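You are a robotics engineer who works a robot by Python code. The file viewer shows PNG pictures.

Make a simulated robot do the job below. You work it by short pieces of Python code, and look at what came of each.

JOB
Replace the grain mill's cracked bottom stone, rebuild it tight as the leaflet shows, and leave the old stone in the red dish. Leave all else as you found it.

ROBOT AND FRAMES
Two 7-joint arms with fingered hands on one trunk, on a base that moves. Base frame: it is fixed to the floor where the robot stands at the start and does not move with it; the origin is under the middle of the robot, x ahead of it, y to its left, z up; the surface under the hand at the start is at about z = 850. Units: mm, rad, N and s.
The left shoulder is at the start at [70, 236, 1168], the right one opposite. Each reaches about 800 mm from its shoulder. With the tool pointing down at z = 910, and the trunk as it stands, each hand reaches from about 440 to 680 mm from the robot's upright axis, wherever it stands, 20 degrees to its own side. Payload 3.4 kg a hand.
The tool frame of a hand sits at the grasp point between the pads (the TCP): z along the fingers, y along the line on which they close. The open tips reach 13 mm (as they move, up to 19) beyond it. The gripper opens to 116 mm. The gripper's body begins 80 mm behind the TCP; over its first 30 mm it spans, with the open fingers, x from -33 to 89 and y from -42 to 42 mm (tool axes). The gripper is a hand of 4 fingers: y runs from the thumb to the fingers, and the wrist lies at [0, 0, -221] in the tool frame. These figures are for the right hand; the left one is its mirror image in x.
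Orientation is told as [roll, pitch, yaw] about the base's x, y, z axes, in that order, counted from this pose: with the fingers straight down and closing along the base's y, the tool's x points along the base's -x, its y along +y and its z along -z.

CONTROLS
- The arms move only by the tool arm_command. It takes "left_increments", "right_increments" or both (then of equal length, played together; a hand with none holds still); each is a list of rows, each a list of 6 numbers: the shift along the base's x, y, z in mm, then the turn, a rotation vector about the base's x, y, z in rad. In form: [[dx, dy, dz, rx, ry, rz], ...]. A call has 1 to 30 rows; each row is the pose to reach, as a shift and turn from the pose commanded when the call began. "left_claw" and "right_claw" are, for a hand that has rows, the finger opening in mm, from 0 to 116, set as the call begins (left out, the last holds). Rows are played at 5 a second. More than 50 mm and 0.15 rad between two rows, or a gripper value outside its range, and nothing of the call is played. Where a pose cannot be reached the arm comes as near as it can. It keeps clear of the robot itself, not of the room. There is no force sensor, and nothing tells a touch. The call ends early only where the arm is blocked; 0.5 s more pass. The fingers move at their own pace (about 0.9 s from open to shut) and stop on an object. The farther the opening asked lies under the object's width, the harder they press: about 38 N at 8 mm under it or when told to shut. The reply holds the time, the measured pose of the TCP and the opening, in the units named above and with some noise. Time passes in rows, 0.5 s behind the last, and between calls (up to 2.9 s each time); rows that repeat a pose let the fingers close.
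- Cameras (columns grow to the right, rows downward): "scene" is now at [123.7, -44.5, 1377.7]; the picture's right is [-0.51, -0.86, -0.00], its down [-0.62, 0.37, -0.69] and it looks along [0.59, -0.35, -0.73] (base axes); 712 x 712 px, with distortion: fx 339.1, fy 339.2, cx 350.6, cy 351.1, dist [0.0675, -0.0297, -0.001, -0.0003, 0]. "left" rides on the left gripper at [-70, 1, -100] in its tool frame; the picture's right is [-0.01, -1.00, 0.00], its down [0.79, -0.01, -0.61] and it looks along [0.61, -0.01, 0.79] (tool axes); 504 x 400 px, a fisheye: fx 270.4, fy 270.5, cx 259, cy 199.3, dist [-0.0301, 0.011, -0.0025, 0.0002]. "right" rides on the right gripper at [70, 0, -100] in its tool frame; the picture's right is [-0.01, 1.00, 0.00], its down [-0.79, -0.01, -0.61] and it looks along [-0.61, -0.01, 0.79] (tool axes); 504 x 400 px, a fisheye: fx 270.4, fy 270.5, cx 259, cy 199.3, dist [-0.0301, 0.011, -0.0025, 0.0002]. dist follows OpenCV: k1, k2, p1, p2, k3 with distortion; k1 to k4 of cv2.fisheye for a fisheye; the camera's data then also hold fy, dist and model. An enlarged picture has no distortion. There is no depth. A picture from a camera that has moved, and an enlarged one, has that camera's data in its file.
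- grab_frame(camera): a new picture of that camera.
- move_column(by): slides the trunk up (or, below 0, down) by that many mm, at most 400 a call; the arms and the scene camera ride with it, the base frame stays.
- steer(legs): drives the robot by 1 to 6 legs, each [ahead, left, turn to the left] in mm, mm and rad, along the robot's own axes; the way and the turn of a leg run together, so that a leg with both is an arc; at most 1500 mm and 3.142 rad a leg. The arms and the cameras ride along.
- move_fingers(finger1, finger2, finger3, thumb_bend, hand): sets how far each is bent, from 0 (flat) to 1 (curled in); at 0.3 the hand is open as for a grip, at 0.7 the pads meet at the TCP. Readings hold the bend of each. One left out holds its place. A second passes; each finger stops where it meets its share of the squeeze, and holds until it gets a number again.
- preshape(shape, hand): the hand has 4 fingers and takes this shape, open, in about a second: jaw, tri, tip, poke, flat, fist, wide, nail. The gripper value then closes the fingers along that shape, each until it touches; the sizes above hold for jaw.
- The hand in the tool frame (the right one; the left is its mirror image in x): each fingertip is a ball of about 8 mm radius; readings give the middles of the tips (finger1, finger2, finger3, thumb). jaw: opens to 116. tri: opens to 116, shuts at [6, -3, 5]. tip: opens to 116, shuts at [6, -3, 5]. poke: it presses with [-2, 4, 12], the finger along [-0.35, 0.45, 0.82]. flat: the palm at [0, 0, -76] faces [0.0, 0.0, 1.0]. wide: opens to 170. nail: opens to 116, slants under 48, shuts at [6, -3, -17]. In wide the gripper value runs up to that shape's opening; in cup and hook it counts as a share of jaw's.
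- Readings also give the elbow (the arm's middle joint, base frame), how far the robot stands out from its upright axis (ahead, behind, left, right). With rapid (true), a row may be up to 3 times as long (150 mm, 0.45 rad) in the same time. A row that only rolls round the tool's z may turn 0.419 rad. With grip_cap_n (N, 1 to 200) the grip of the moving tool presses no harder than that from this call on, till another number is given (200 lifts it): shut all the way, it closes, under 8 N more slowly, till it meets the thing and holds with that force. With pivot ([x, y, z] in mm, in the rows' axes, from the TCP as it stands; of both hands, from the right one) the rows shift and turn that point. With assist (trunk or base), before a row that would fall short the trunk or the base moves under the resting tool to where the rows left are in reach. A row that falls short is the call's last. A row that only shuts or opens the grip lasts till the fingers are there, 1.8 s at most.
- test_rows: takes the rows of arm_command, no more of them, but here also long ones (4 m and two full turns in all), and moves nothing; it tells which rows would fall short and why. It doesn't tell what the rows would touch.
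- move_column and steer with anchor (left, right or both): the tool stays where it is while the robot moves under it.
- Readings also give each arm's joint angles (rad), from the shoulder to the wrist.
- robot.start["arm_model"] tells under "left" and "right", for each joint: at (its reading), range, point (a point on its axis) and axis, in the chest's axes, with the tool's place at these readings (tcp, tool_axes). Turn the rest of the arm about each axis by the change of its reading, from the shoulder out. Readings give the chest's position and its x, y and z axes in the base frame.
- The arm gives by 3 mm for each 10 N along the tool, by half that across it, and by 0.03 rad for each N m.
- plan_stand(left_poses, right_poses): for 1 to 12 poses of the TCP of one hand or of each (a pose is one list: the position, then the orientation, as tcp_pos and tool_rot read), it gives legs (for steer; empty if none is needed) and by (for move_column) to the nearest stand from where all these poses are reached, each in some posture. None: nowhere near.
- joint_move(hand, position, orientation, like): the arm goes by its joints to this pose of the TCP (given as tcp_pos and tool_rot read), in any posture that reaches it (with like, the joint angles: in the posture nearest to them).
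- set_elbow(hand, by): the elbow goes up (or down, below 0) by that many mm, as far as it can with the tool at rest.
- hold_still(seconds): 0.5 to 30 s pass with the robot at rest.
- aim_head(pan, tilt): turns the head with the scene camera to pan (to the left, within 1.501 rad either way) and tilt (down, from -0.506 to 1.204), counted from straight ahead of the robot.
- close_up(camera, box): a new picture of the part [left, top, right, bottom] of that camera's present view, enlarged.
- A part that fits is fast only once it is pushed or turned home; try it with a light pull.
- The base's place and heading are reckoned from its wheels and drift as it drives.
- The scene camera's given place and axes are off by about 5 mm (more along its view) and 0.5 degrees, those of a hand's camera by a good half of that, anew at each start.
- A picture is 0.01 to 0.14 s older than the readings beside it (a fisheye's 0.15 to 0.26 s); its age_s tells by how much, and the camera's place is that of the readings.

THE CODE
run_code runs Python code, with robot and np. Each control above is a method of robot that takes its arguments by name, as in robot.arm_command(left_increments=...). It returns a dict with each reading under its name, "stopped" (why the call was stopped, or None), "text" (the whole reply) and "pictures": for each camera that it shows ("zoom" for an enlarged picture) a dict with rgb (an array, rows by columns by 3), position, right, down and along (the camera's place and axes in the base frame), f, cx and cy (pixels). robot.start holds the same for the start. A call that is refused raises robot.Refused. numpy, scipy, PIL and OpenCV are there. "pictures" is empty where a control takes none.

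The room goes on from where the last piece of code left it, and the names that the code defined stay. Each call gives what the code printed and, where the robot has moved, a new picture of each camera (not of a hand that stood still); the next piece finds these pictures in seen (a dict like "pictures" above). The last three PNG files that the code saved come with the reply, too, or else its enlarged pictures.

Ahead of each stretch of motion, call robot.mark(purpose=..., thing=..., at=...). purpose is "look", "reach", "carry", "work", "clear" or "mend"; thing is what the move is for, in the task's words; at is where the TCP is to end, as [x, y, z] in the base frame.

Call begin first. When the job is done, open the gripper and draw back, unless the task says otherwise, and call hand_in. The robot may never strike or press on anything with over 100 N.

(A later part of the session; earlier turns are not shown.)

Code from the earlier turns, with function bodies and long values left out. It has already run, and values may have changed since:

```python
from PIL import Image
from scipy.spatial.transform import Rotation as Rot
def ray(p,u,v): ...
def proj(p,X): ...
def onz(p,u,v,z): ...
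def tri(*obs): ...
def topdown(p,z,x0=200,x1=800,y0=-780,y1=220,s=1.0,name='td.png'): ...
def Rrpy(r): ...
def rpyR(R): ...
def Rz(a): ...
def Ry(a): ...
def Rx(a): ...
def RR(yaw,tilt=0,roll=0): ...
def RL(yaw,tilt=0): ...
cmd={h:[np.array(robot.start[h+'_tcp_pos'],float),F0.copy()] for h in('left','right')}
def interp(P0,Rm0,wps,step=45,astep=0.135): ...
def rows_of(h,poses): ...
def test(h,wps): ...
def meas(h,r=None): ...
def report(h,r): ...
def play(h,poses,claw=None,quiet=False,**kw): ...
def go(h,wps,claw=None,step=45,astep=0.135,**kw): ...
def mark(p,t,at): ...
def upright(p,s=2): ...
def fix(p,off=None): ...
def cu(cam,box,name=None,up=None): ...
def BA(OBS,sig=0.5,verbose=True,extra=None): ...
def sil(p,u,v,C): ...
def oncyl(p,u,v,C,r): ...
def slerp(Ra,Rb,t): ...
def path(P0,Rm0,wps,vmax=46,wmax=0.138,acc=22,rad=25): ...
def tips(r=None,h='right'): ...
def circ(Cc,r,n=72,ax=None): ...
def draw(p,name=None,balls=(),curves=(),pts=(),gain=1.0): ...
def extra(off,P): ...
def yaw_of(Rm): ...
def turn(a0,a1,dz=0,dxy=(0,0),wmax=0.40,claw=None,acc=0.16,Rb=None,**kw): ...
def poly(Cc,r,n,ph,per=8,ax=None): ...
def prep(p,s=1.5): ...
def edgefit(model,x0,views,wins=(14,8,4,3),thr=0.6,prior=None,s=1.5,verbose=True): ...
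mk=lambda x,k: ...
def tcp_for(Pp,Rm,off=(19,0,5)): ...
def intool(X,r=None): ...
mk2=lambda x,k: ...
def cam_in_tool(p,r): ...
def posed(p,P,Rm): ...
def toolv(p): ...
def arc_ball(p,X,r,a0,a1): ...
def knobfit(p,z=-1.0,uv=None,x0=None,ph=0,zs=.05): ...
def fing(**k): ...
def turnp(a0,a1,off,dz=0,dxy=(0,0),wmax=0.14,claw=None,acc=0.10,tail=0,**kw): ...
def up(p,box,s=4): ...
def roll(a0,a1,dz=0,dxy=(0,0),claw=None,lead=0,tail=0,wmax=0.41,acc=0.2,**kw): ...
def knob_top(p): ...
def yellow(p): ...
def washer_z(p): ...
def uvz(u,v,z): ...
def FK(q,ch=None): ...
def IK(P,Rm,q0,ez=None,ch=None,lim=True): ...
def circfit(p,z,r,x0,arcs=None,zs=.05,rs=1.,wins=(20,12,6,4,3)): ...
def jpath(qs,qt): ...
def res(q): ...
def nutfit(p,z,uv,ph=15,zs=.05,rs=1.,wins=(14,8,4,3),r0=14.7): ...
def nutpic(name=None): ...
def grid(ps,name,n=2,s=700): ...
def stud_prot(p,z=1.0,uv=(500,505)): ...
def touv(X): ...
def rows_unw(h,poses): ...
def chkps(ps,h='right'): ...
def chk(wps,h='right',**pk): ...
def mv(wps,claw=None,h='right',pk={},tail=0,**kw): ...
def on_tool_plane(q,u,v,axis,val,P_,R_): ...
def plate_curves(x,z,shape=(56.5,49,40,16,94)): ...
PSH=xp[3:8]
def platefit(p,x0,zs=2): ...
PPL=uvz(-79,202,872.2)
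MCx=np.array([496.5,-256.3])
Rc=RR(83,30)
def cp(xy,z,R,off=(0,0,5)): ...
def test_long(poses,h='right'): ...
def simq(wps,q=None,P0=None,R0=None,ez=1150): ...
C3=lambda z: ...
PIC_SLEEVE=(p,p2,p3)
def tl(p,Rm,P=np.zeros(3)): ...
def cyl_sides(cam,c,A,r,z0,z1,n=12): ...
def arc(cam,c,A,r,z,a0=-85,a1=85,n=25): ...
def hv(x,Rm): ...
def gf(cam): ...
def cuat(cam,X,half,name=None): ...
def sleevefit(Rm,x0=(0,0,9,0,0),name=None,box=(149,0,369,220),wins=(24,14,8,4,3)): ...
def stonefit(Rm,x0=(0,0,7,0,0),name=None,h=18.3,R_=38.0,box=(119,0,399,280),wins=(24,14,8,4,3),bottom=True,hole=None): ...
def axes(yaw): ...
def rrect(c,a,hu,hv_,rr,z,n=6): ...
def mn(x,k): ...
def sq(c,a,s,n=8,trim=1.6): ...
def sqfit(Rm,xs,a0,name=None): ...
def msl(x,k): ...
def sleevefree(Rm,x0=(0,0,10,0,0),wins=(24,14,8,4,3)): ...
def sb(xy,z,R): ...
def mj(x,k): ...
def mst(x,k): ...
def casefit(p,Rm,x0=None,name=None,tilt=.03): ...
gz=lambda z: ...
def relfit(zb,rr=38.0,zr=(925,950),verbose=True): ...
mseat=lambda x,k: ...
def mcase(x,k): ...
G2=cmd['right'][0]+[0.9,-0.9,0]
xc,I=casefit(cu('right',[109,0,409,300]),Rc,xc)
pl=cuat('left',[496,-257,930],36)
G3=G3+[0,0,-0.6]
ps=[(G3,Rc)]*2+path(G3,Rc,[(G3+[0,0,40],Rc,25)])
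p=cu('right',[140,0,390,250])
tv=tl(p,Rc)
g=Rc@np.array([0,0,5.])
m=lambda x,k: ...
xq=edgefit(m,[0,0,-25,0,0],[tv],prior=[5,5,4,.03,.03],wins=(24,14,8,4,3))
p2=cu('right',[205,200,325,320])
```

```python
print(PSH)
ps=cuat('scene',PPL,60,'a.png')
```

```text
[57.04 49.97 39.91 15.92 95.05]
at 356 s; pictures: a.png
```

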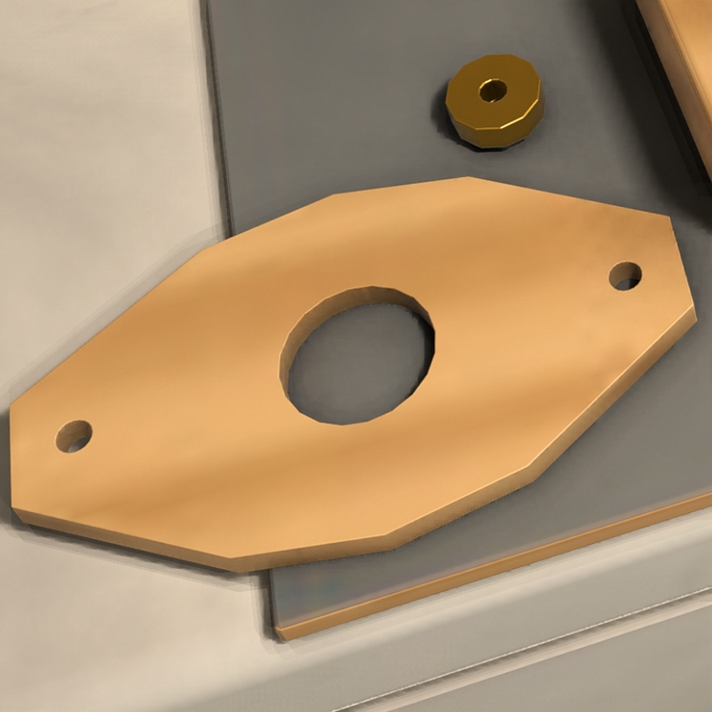

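```python
R78=RR(78); PP=np.array([460.6,-37.8,872.2])
mark('reach','plate',PP)
wps=[(cp((496,-256),1090,RR(83,27)),RR(83,27),None,20),((482,-160,1082),RR(80,8),None,50),(PP+[0,0,110],R78,None,60),(PP+[0,0,40],R78),(PP+[0,0,22],R78,16)]
for P,R in path(cmd['right'][0],cmd['right'][1],wps):
    cam=P+R@[85,0,-90]; t1=P+R@[19,0,13]; print(np.round(P),'cam',np.round(cam),'d axis',round(np.linalg.norm(cam[:2]-MCx)),'d Lpost',round(np.linalg.norm(cam[:2]-[506.2,-179.1])),'tips z',round(t1[2]))
r=mv(wps,tail=1); print(r['right_elbow'])
p=cu('right',[59,0,459,400]); xp,I=platefit(p,[0,0,0,25]); I.save('a.png')
```

```text
[ 496. -261. 1015.] cam [ 482. -378. 1051.] d axis 123 d Lpost 201 tips z 994
[ 496. -260. 1048.] cam [ 482. -377. 1086.] d axis 121 d Lpost 199 tips z 1027
[ 495. -253. 1090.] cam [ 481. -368. 1133.] d axis 113 d Lpost 191 tips z 1070
[ 490. -216. 1089.] cam [ 474. -324. 1147.] d axis 71 d Lpost 148 tips z 1071
[ 484. -176. 1081.] cam [ 467. -276. 1152.] d axis 35 d Lpost 104 tips z 1065
[ 478. -137. 1062.] cam [ 461. -231. 1142.] d axis 44 d Lpost 69 tips z 1047
[ 472. -103. 1036.] cam [ 455. -193. 1119.] d axis 76 d Lpost 53 tips z 1021
[ 466.  -70. 1008.] cam [ 449. -156. 1095.] d axis 111 d Lpost 62 tips z 995
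[462. -43. 975.] cam [ 444. -127. 1065.] d axis 140 d Lpost 81 tips z 962
[461. -38. 933.] cam [ 443. -121. 1023.] d axis 146 d Lpost 86 tips z 920
[461. -38. 906.] cam [ 443. -121.  996.] d axis 146 d Lpost 86 tips z 893
[461. -38. 894.] cam [ 443. -121.  984.] d axis 146 d Lpost 86 tips z 881
right t=359.5 cmd [460.6 -37.8 894.2] err [-0.3 -0.2 -0.7] rot err mrad [0. 2. 2.] w 115.8 bend [0.3, 0.3, 0.3, 0.28] j7 1.422 stopped None
[324.3, -313.1, 1119.9]
fit [ 2.38 -1.99  0.34 22.82] n [137] inl 0.99
at 359 s; pictures: scene, right, a.png
```

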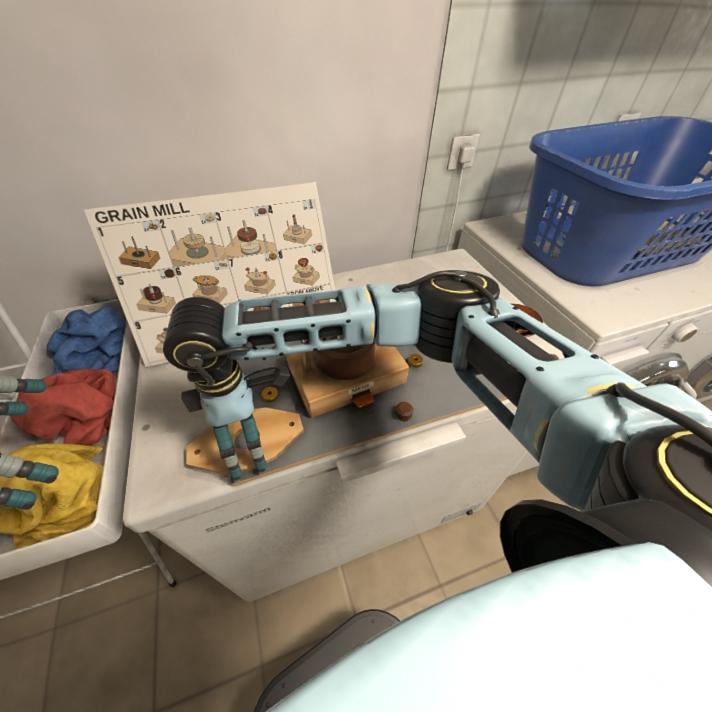

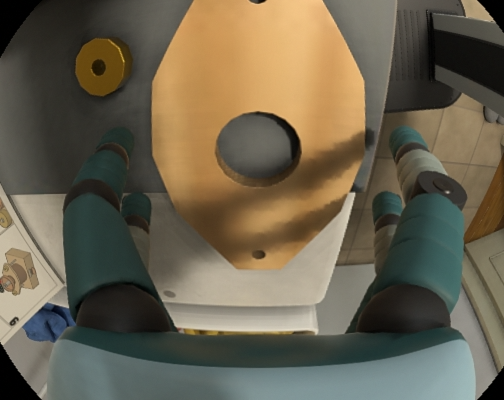

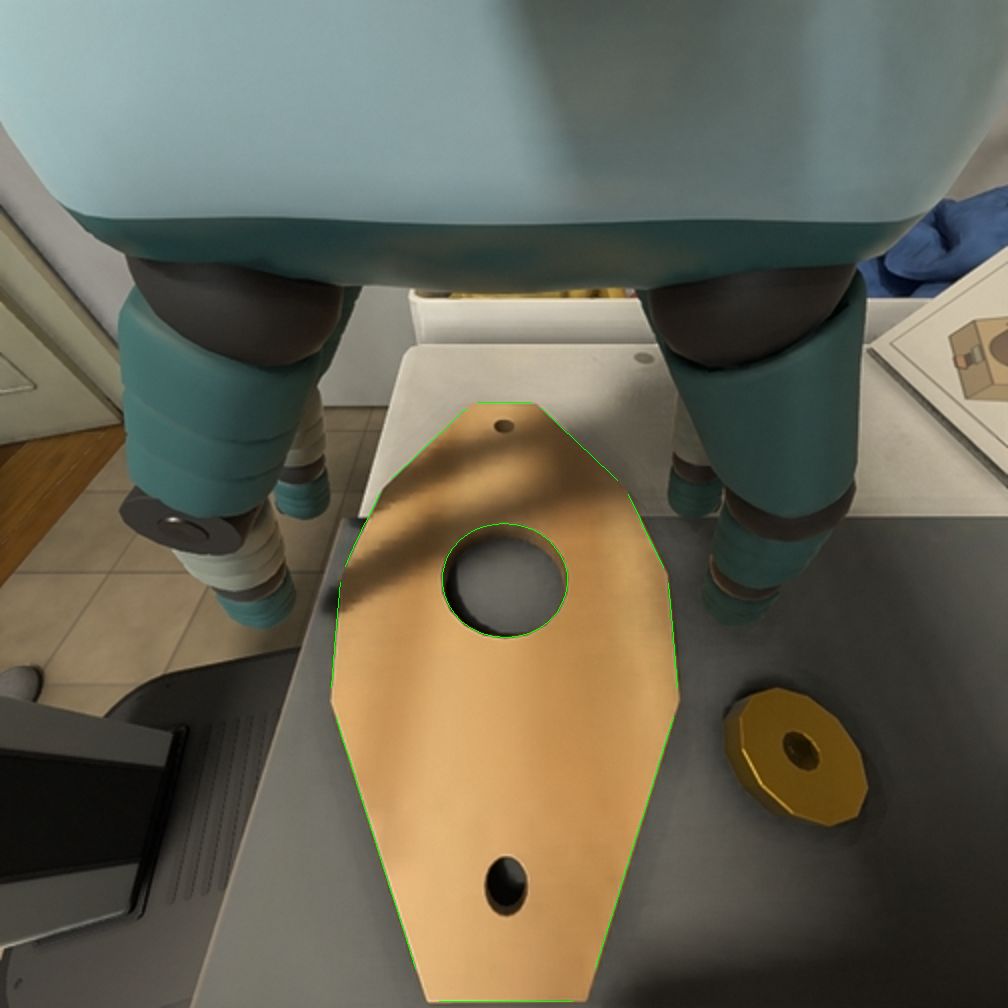

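```python
Rpl=RR(77.7)
PP=cmd['right'][0]+R78@[2.0,-1.9,0]+[0,0,-20.2]
r=mv([(PP+[0,0,10],Rpl,None,5),(PP,Rpl,6)],tail=0)
r=play('right',[(PP,Rpl)]*2,claw=92,grip_cap_n=22); print(r['right_fingertips'])
p=cu('right',[59,0,459,400]); xp,I=platefit(p,[0,0,0,3]); 
grid([I,cuat('left',PPL,70)],'a.png',s=900)
```

```text
right t=360.4 cmd [462.04 -40.15 874.  ] err [-1.04  0.05  1.3 ] rot err mrad [ 3.  4. -0.] w 115.8 bend [0.3, 0.3, 0.3, 0.28] j7 1.415 stopped None
right t=361.5 cmd [462.04 -40.15 874.  ] err [-0.94  0.05  1.6 ] rot err mrad [ 3.  4. -0.] w 105.0 bend [0.35, 0.34, 0.35, 0.35] j7 1.414 stopped None
[[19.6, 58.9, 5.5], [-18.5, 59.7, 6.1], [-19.8, -57.6, 6.4], [19.2, -57.5, 4.2]]
fit [-0.02  0.48  0.04  3.17] n [122] inl 0.95
at 362 s; pictures: scene, right, a.png
```

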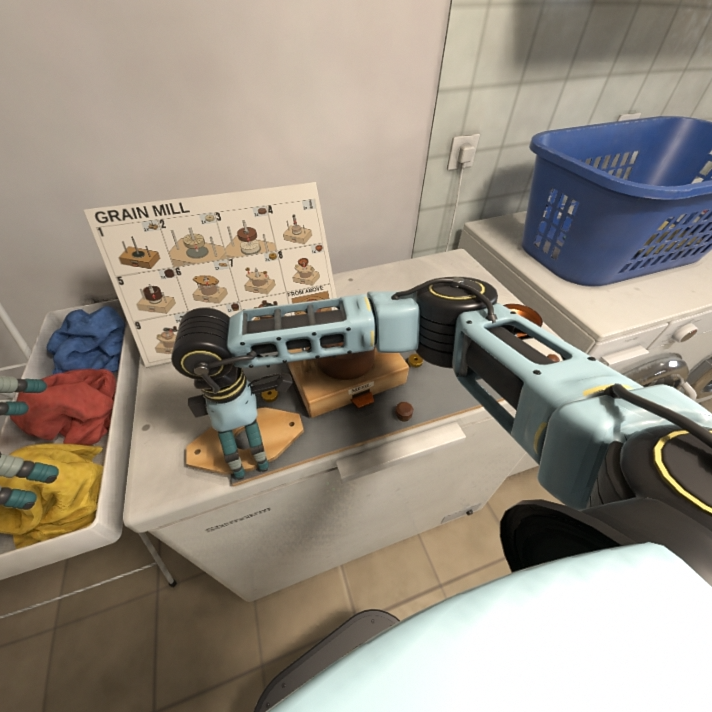

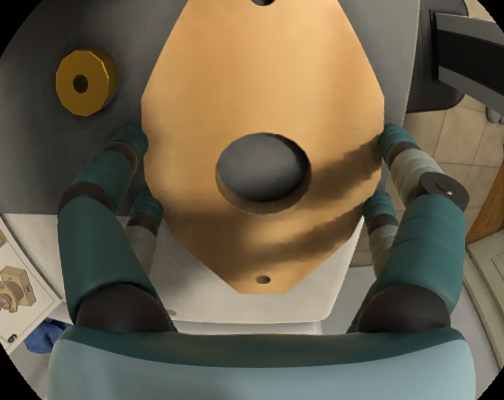

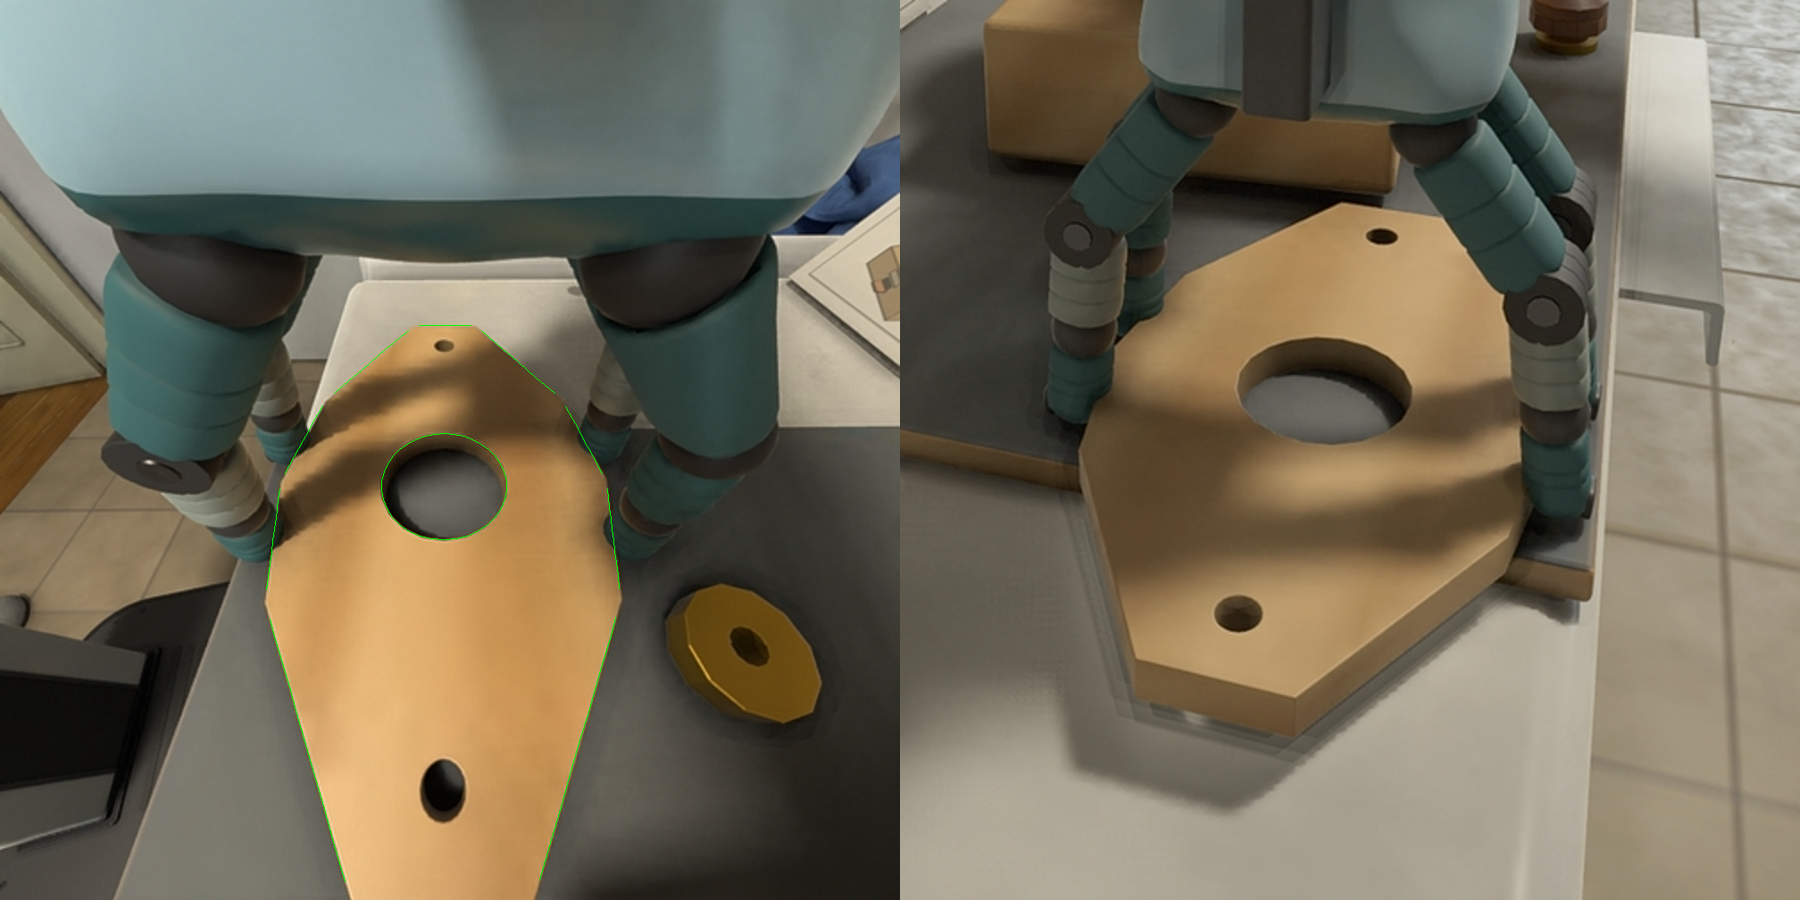

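```python
import inspect
mark('carry','plate',[496,-256.7,985.5])
P0=cmd['right'][0].copy()
r=mv([(P0+[0,0,30],Rpl,12)],tail=1)
print(r['right_fingertips'])
p=cu('right',[59,0,459,400]); x,im=platefit(p,[0,0.5,0,3.2]); print(x)
(im if isinstance(im,Image.Image) else Image.fromarray(im)).save('a.png')
cuat('scene',[480,-150,920],130,'b.png')
```

```text
right t=362.6 cmd [462.04 -40.15 904.  ] err [0.46 0.45 0.1 ] rot err mrad [ 3.  3. -0.] w 105.0 bend [0.35, 0.34, 0.35, 0.35] j7 1.426 stopped None
[[19.6, 58.9, 5.5], [-18.5, 59.7, 6.1], [-19.8, -57.6, 6.4], [19.2, -57.5, 4.2]]
fit [0.11 0.52 0.04 3.27] n [121] inl 0.89
[0.11 0.52 0.04 3.27]
at 363 s; pictures: scene, right, a.png, b.png
```

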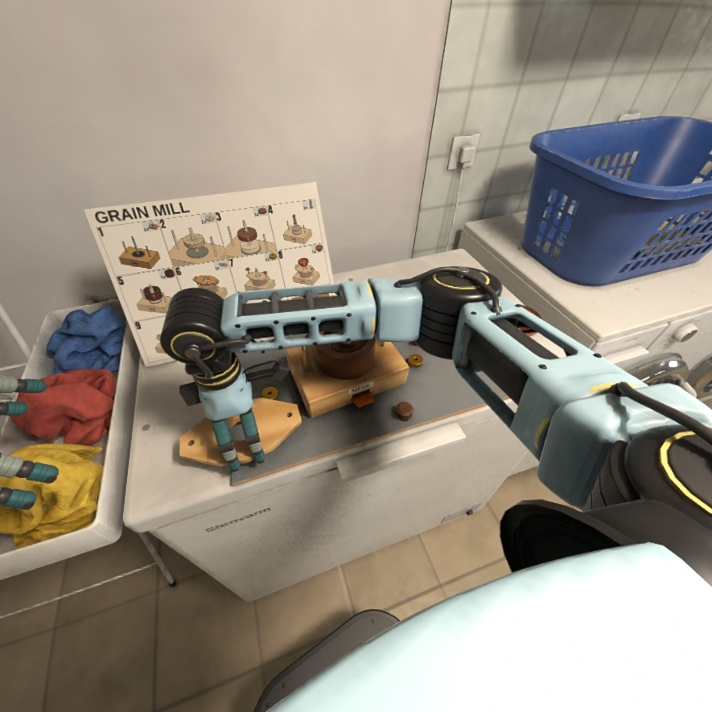

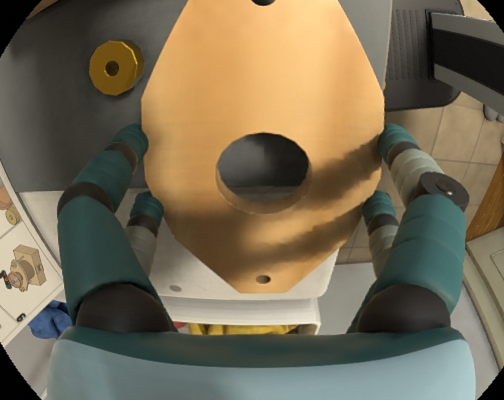

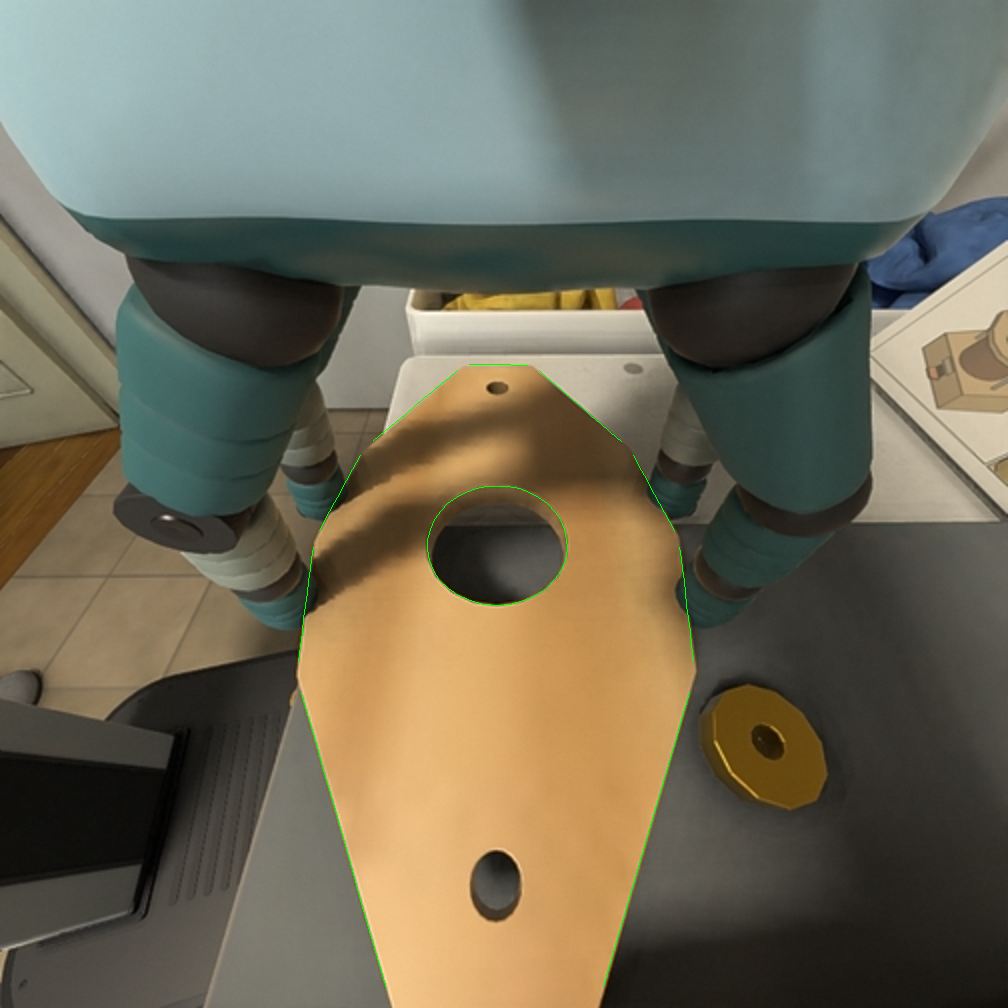

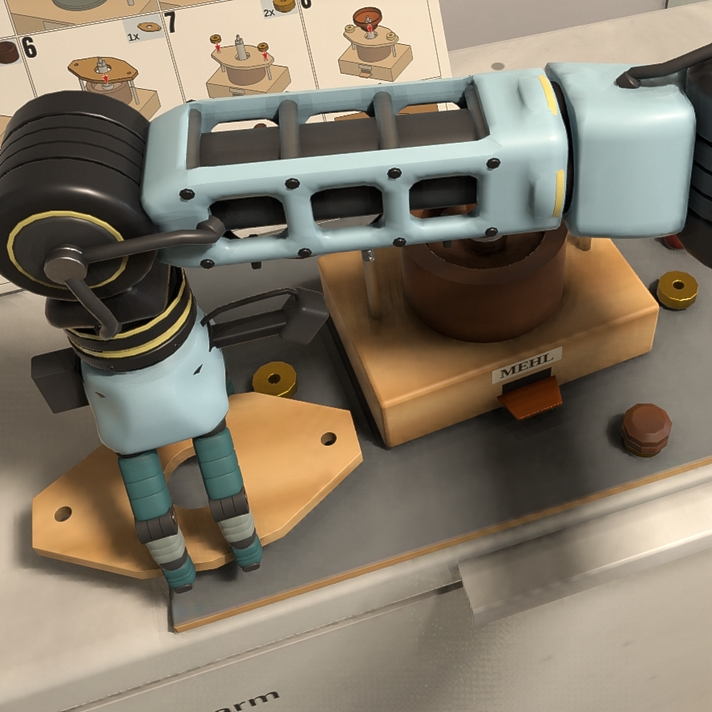

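```python
Rp=RR(83.1); offp=np.array([0.11,0.52,0])
C=np.array([495.95,-257.0,0])-Rp@offp
print(C)
w=[((466,-52,1010),RR(79),46,40),((478,-135,1086),RR(81),46,40),((C[0],C[1],1084),Rp,40,14),((C[0],C[1],1021),Rp,22)]
print(chk(w))
r=mv(w,tail=1)
p=cu('right',[59,0,459,400],'a.png'); x,im=platefit(p,[0,0.5,0,3.2]); print(x)
cuat('left',[500,-230,1000],70,'b.png')
cuat('scene',[496,-257,1000],75,'c.png')
```

```text
[ 496.48 -256.95    0.  ]
every row is in reach
right t=366.3 cmd [ 496.48 -256.95 1021.  ] err [ 0.82 -0.95  0.4 ] rot err mrad [-2.  4. -1.] w 104.9 bend [0.35, 0.34, 0.35, 0.35] j7 0.864 stopped None
fit [0.15 0.49 0.05 3.42] n [120] inl 0.84
[0.15 0.49 0.05 3.42]
at 366 s; pictures: scene, right, a.png, b.png, c.png
```

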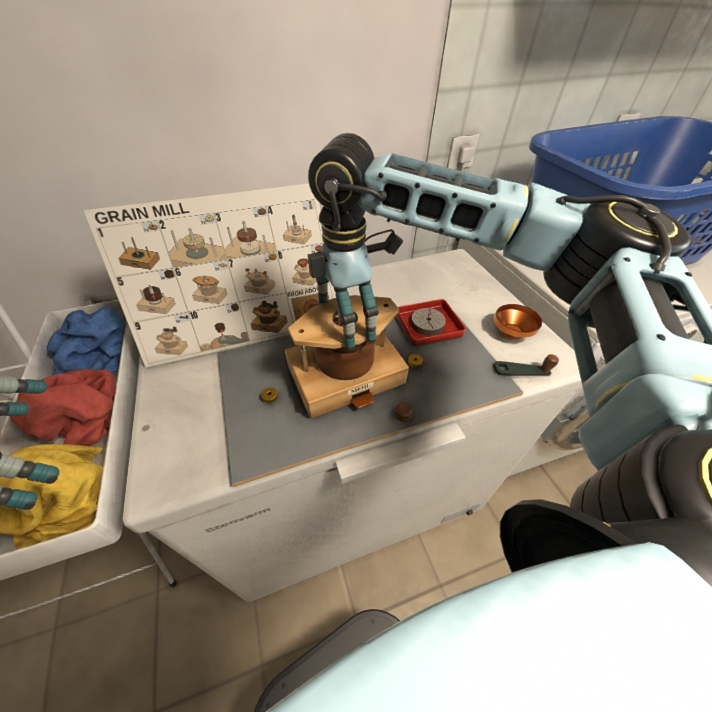

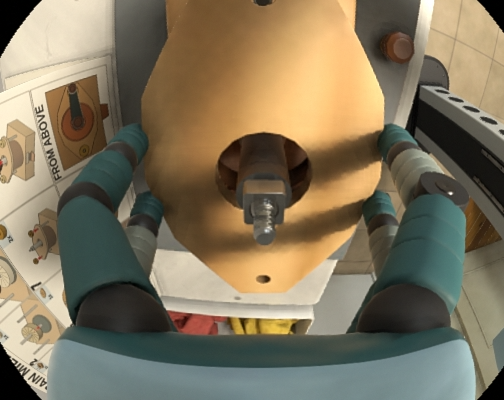

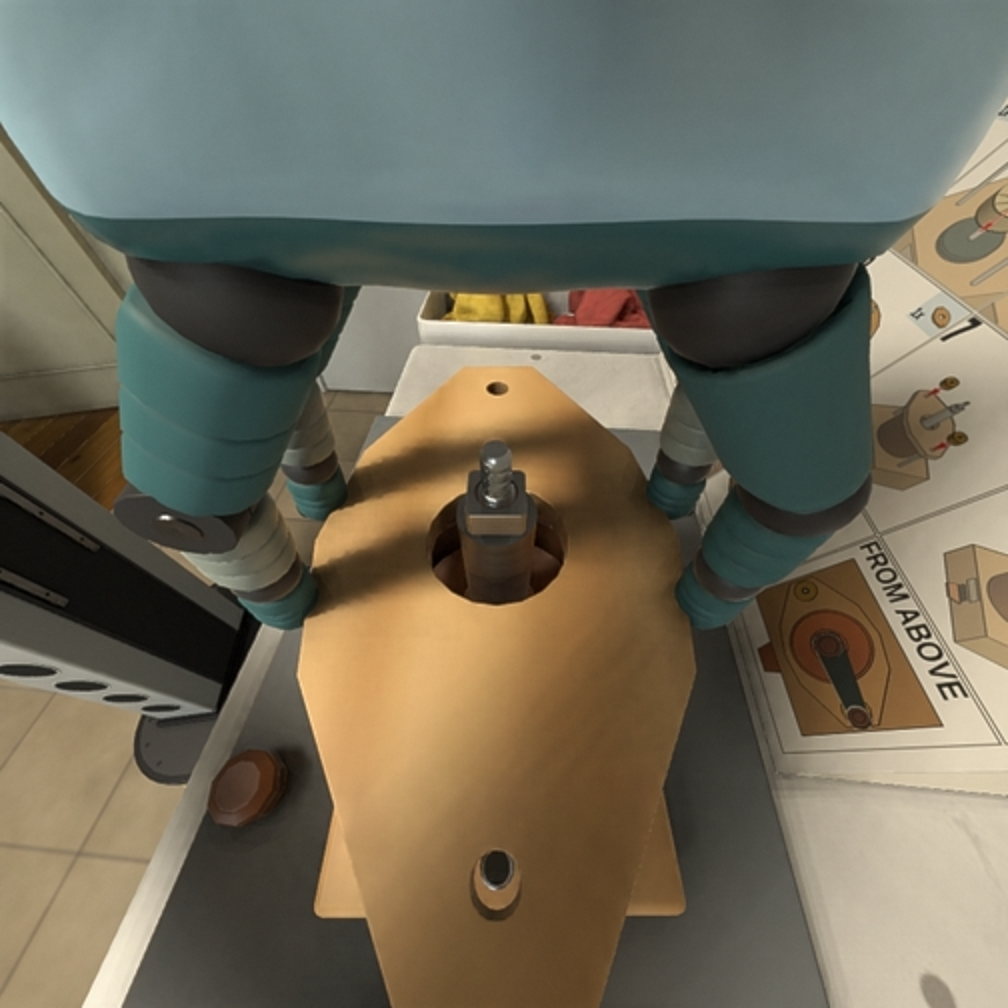

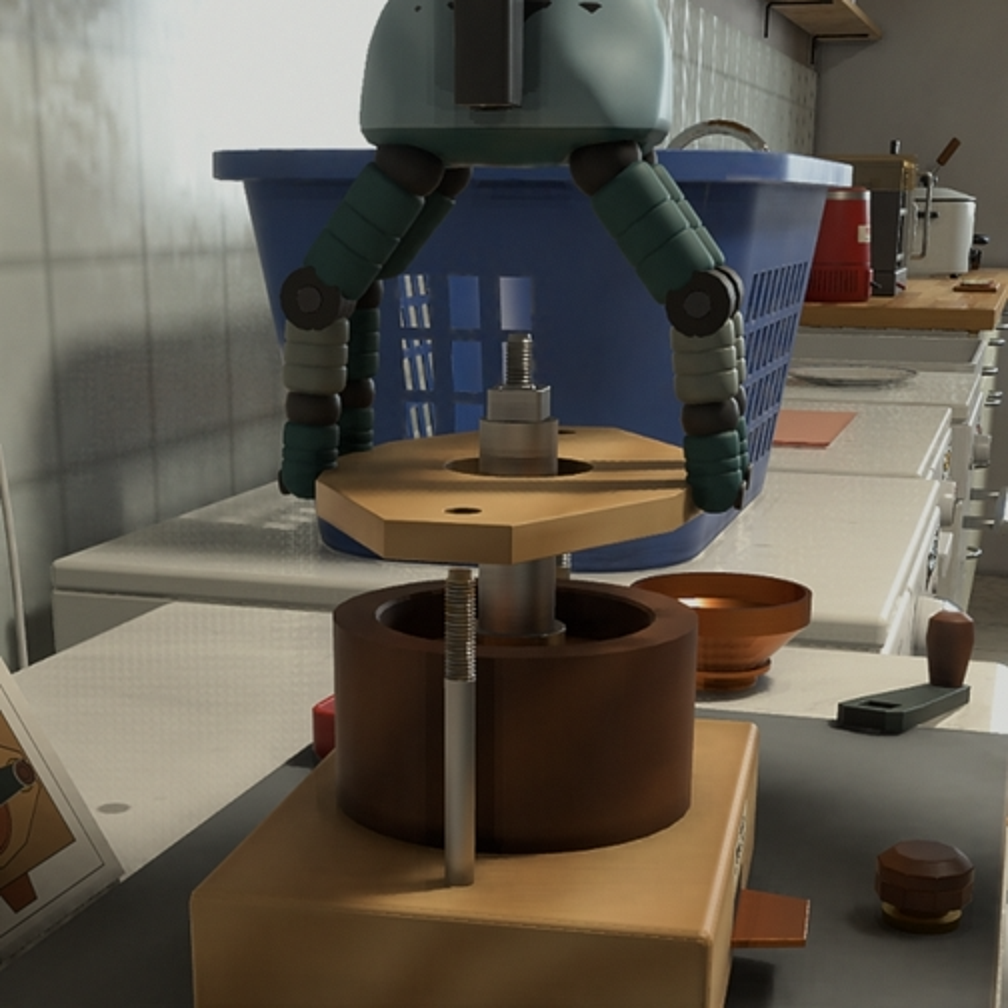

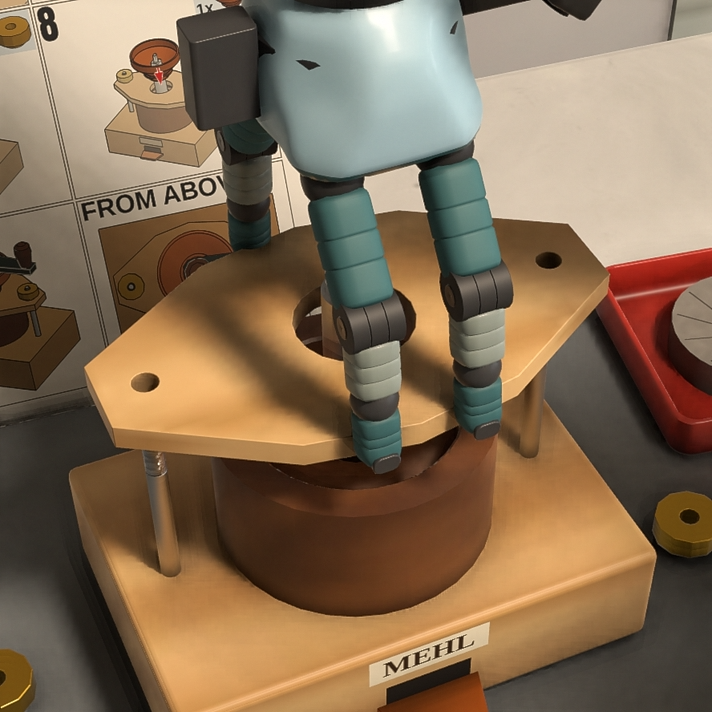

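```python
p=cu('right',[228,0,298,70],'a.png'); ph=p
pl_=cuat('left',[506,-179,1008],17,'b.png')
ps_=cuat('scene',[506,-179,1005],24,'c.png')
```

```text
at 366 s; pictures: a.png, b.png, c.png
```

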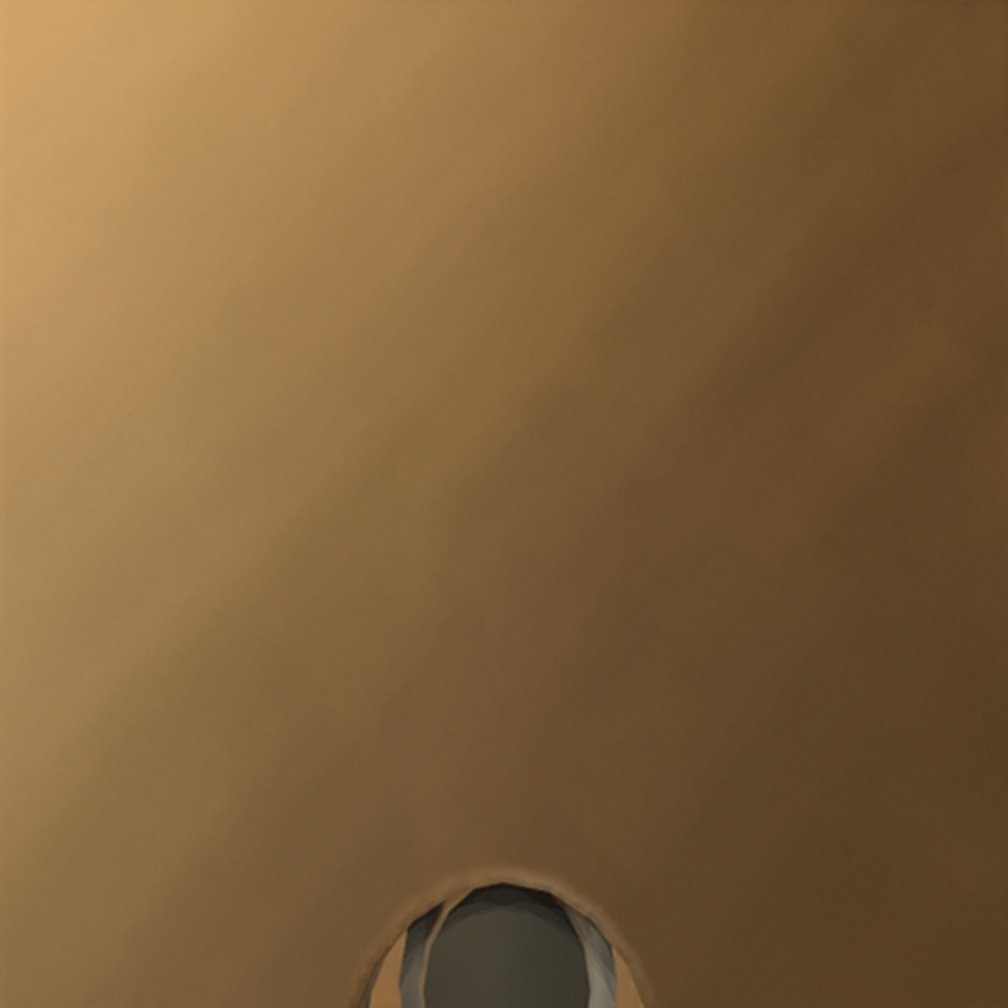

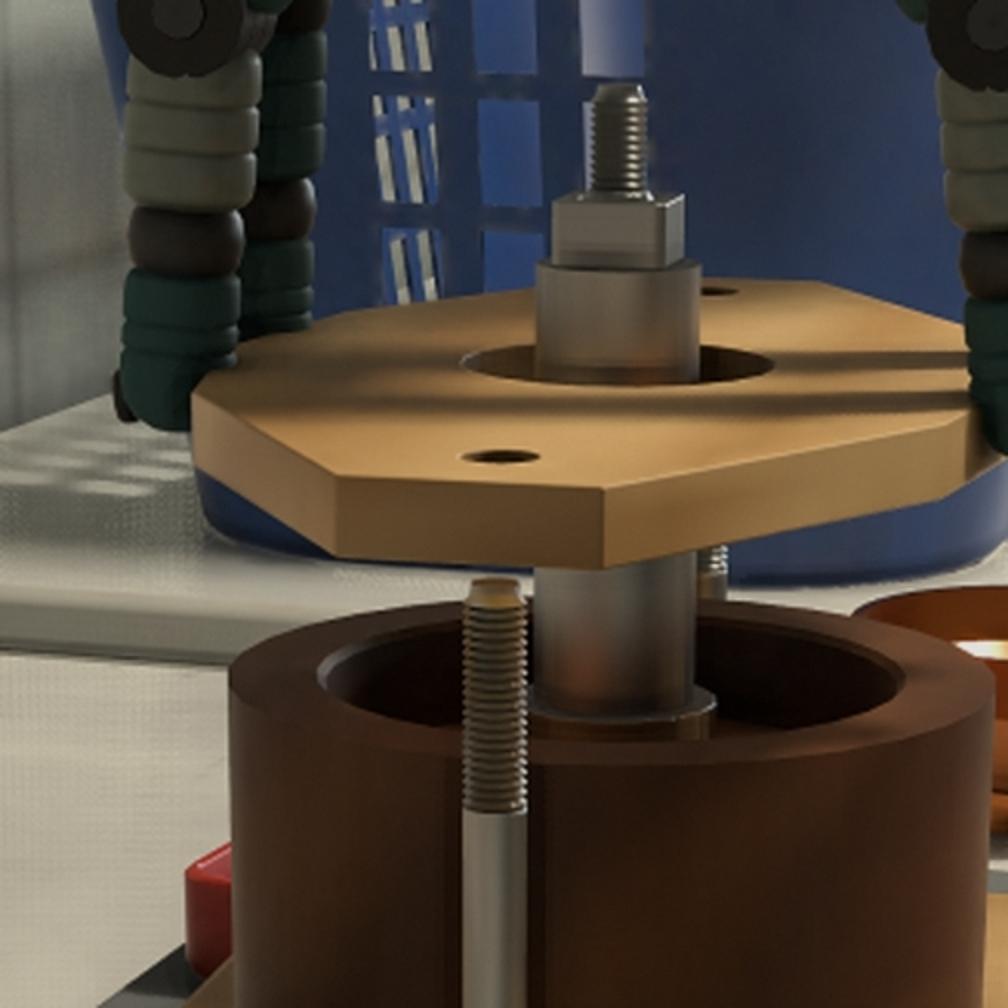

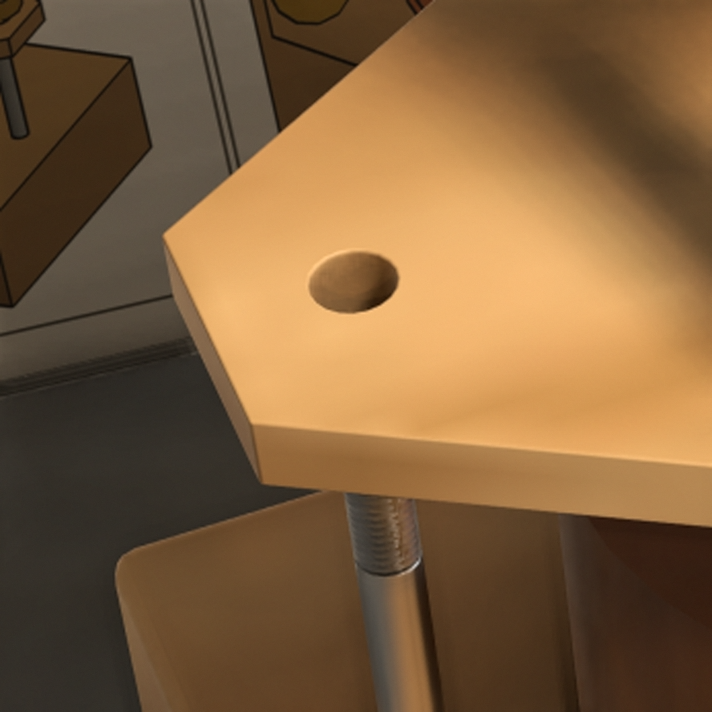

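```python
p=cu('right',[159,0,359,200]); tv=toolv(p)
c=proj(fix(tv),np.array([78,0.5,3.3]))[0]; print(c,p['rgb'].shape)
def crop(p,c,h,name,s=6,curves=(),gain=1.3,tv=None):
    I=draw(tv if tv is not None else p,curves=curves,gain=gain)
    b=[int(c[0]-h),int(c[1]-h),int(c[0]+h),int(c[1]+h)]; I.crop(b).resize((2*h*s,2*h*s),Image.BICUBIC).save(name); return b
print(crop(p,c,80,'a.png',tv=tv,curves=[circ([78.1,0.55,3.3],4.6,36),circ([78.1,0.55,20.5],3.1,36),circ([78.1,0.55,12.3],4.6,36)]))
print(crop(p,c,80,'b.png',tv=tv))
```

```text
[485.51 986.87] (1008, 1008, 3)
[405, 906, 565, 1066]
[405, 906, 565, 1066]
at 366 s; pictures: a.png, b.png
```

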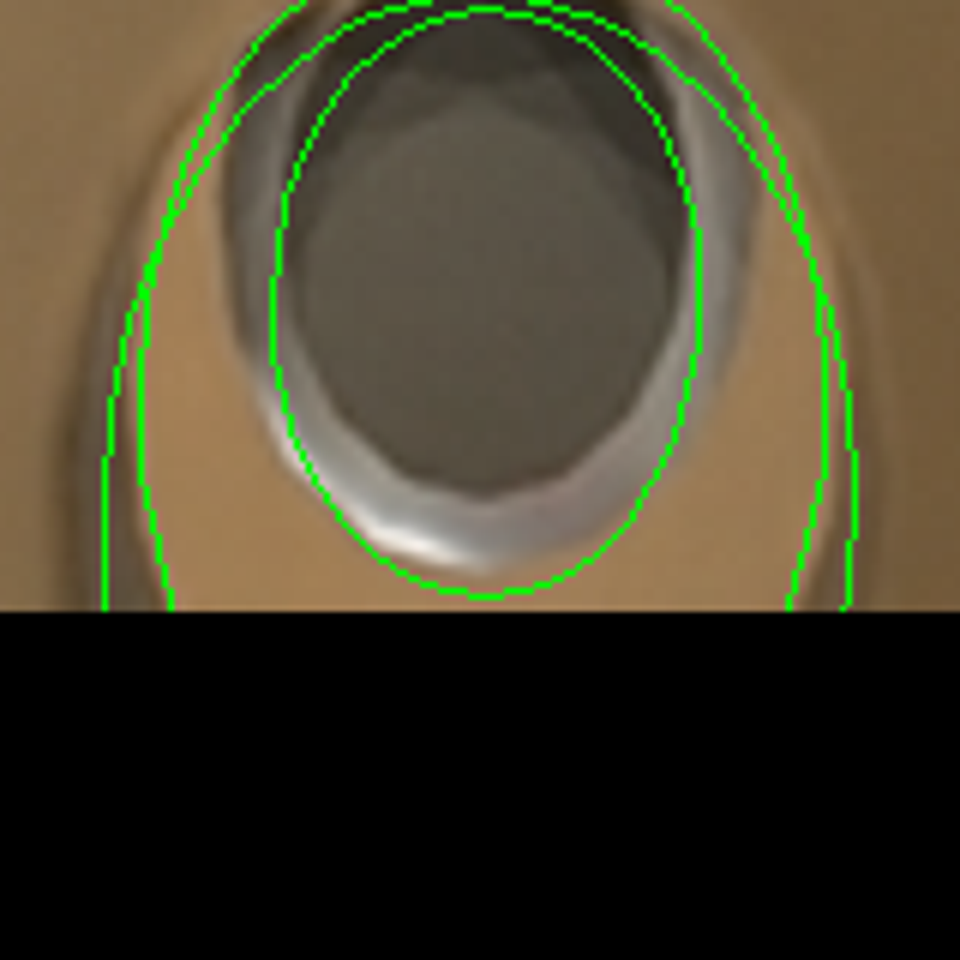

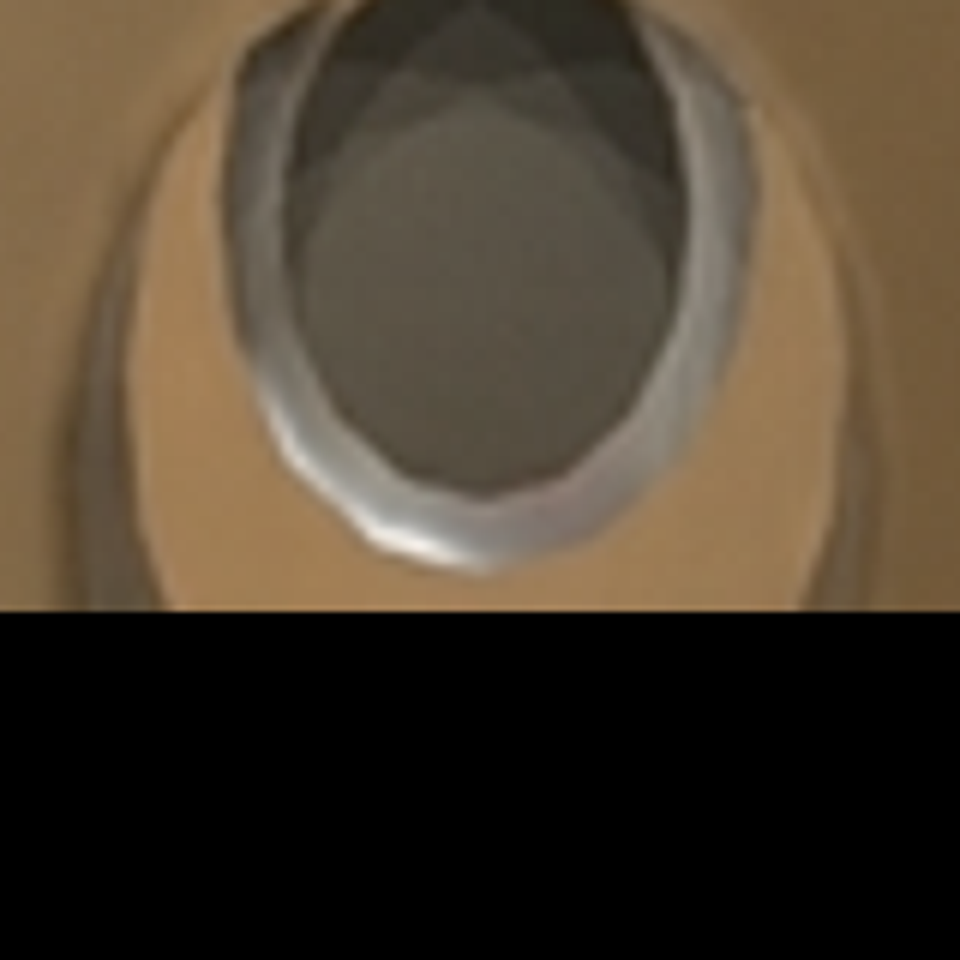

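```python
p=cu('right',[59,0,459,400]); tv=toolv(p)
x,im=circfit(p,3.35,4.9,[78,0.5],wins=(6,4,3,2)); 
c=proj(fix(tv),np.array([78,0.5,3.3]))[0]
crop(p,c,50,'a.png',s=9,tv=tv,curves=[circ([x[0],x[1],3.35],x[2],36),circ([x[0],x[1],20.5],2.95,36),circ([x[0],x[1],12.3],x[2],36)])
x2,im=circfit(p,3.35,4.9,[-78,0.5],wins=(4,3,2)); 
x3,im=circfit(p,20.5,2.95,[77.2,0.5],wins=(3,2),arcs=[(-100,100)],rs=.05); 
q=cuat('scene',[486.4,-333.5,1005],24,'b.png')
```

```text
fit [78.1   0.63  4.87  3.35] n [83] inl 0.93
fit [-77.53   0.77   4.45   3.35] n [91] inl 1.0
fit [77.38  0.63  2.83 20.5 ] n [52] inl 0.98
at 366 s; pictures: a.png, b.png
```

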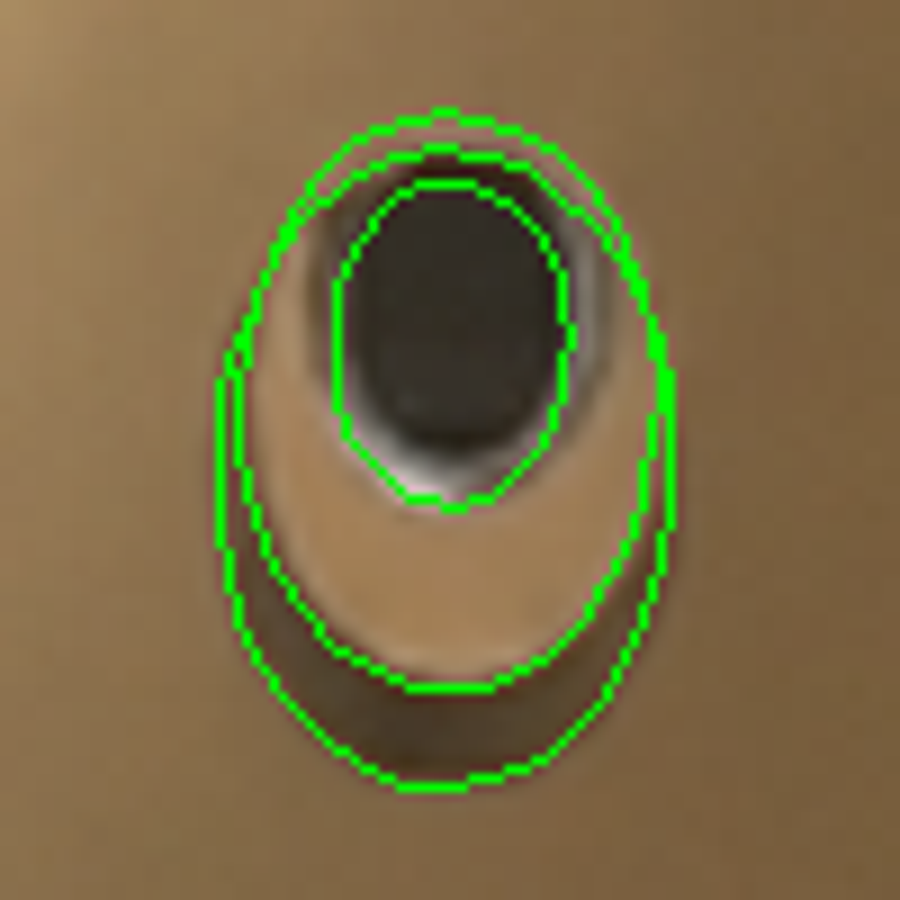

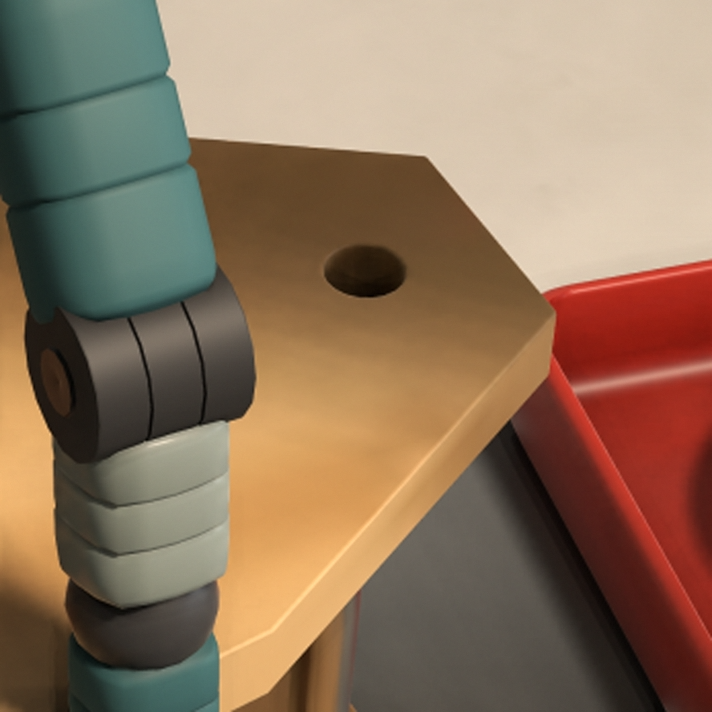

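```python
Rp=RR(82.92); C2=cmd['right'][0][:2]+[0.38,0.55]
r=mv([((C2[0],C2[1],1016),Rp,5,1),((C2[0],C2[1],1005),Rp,3.5)],tail=1)
cuat('left',[503,-200,1000],30,'a.png')
```

```text
right t=368.1 cmd [ 496.86 -256.4  1005.  ] err [ 0.14 -0.8  -0.1 ] rot err mrad [-1.  4. -0.] w 105.0 bend [0.35, 0.34, 0.35, 0.35] j7 0.871 stopped None
at 368 s; pictures: scene, right, a.png
```

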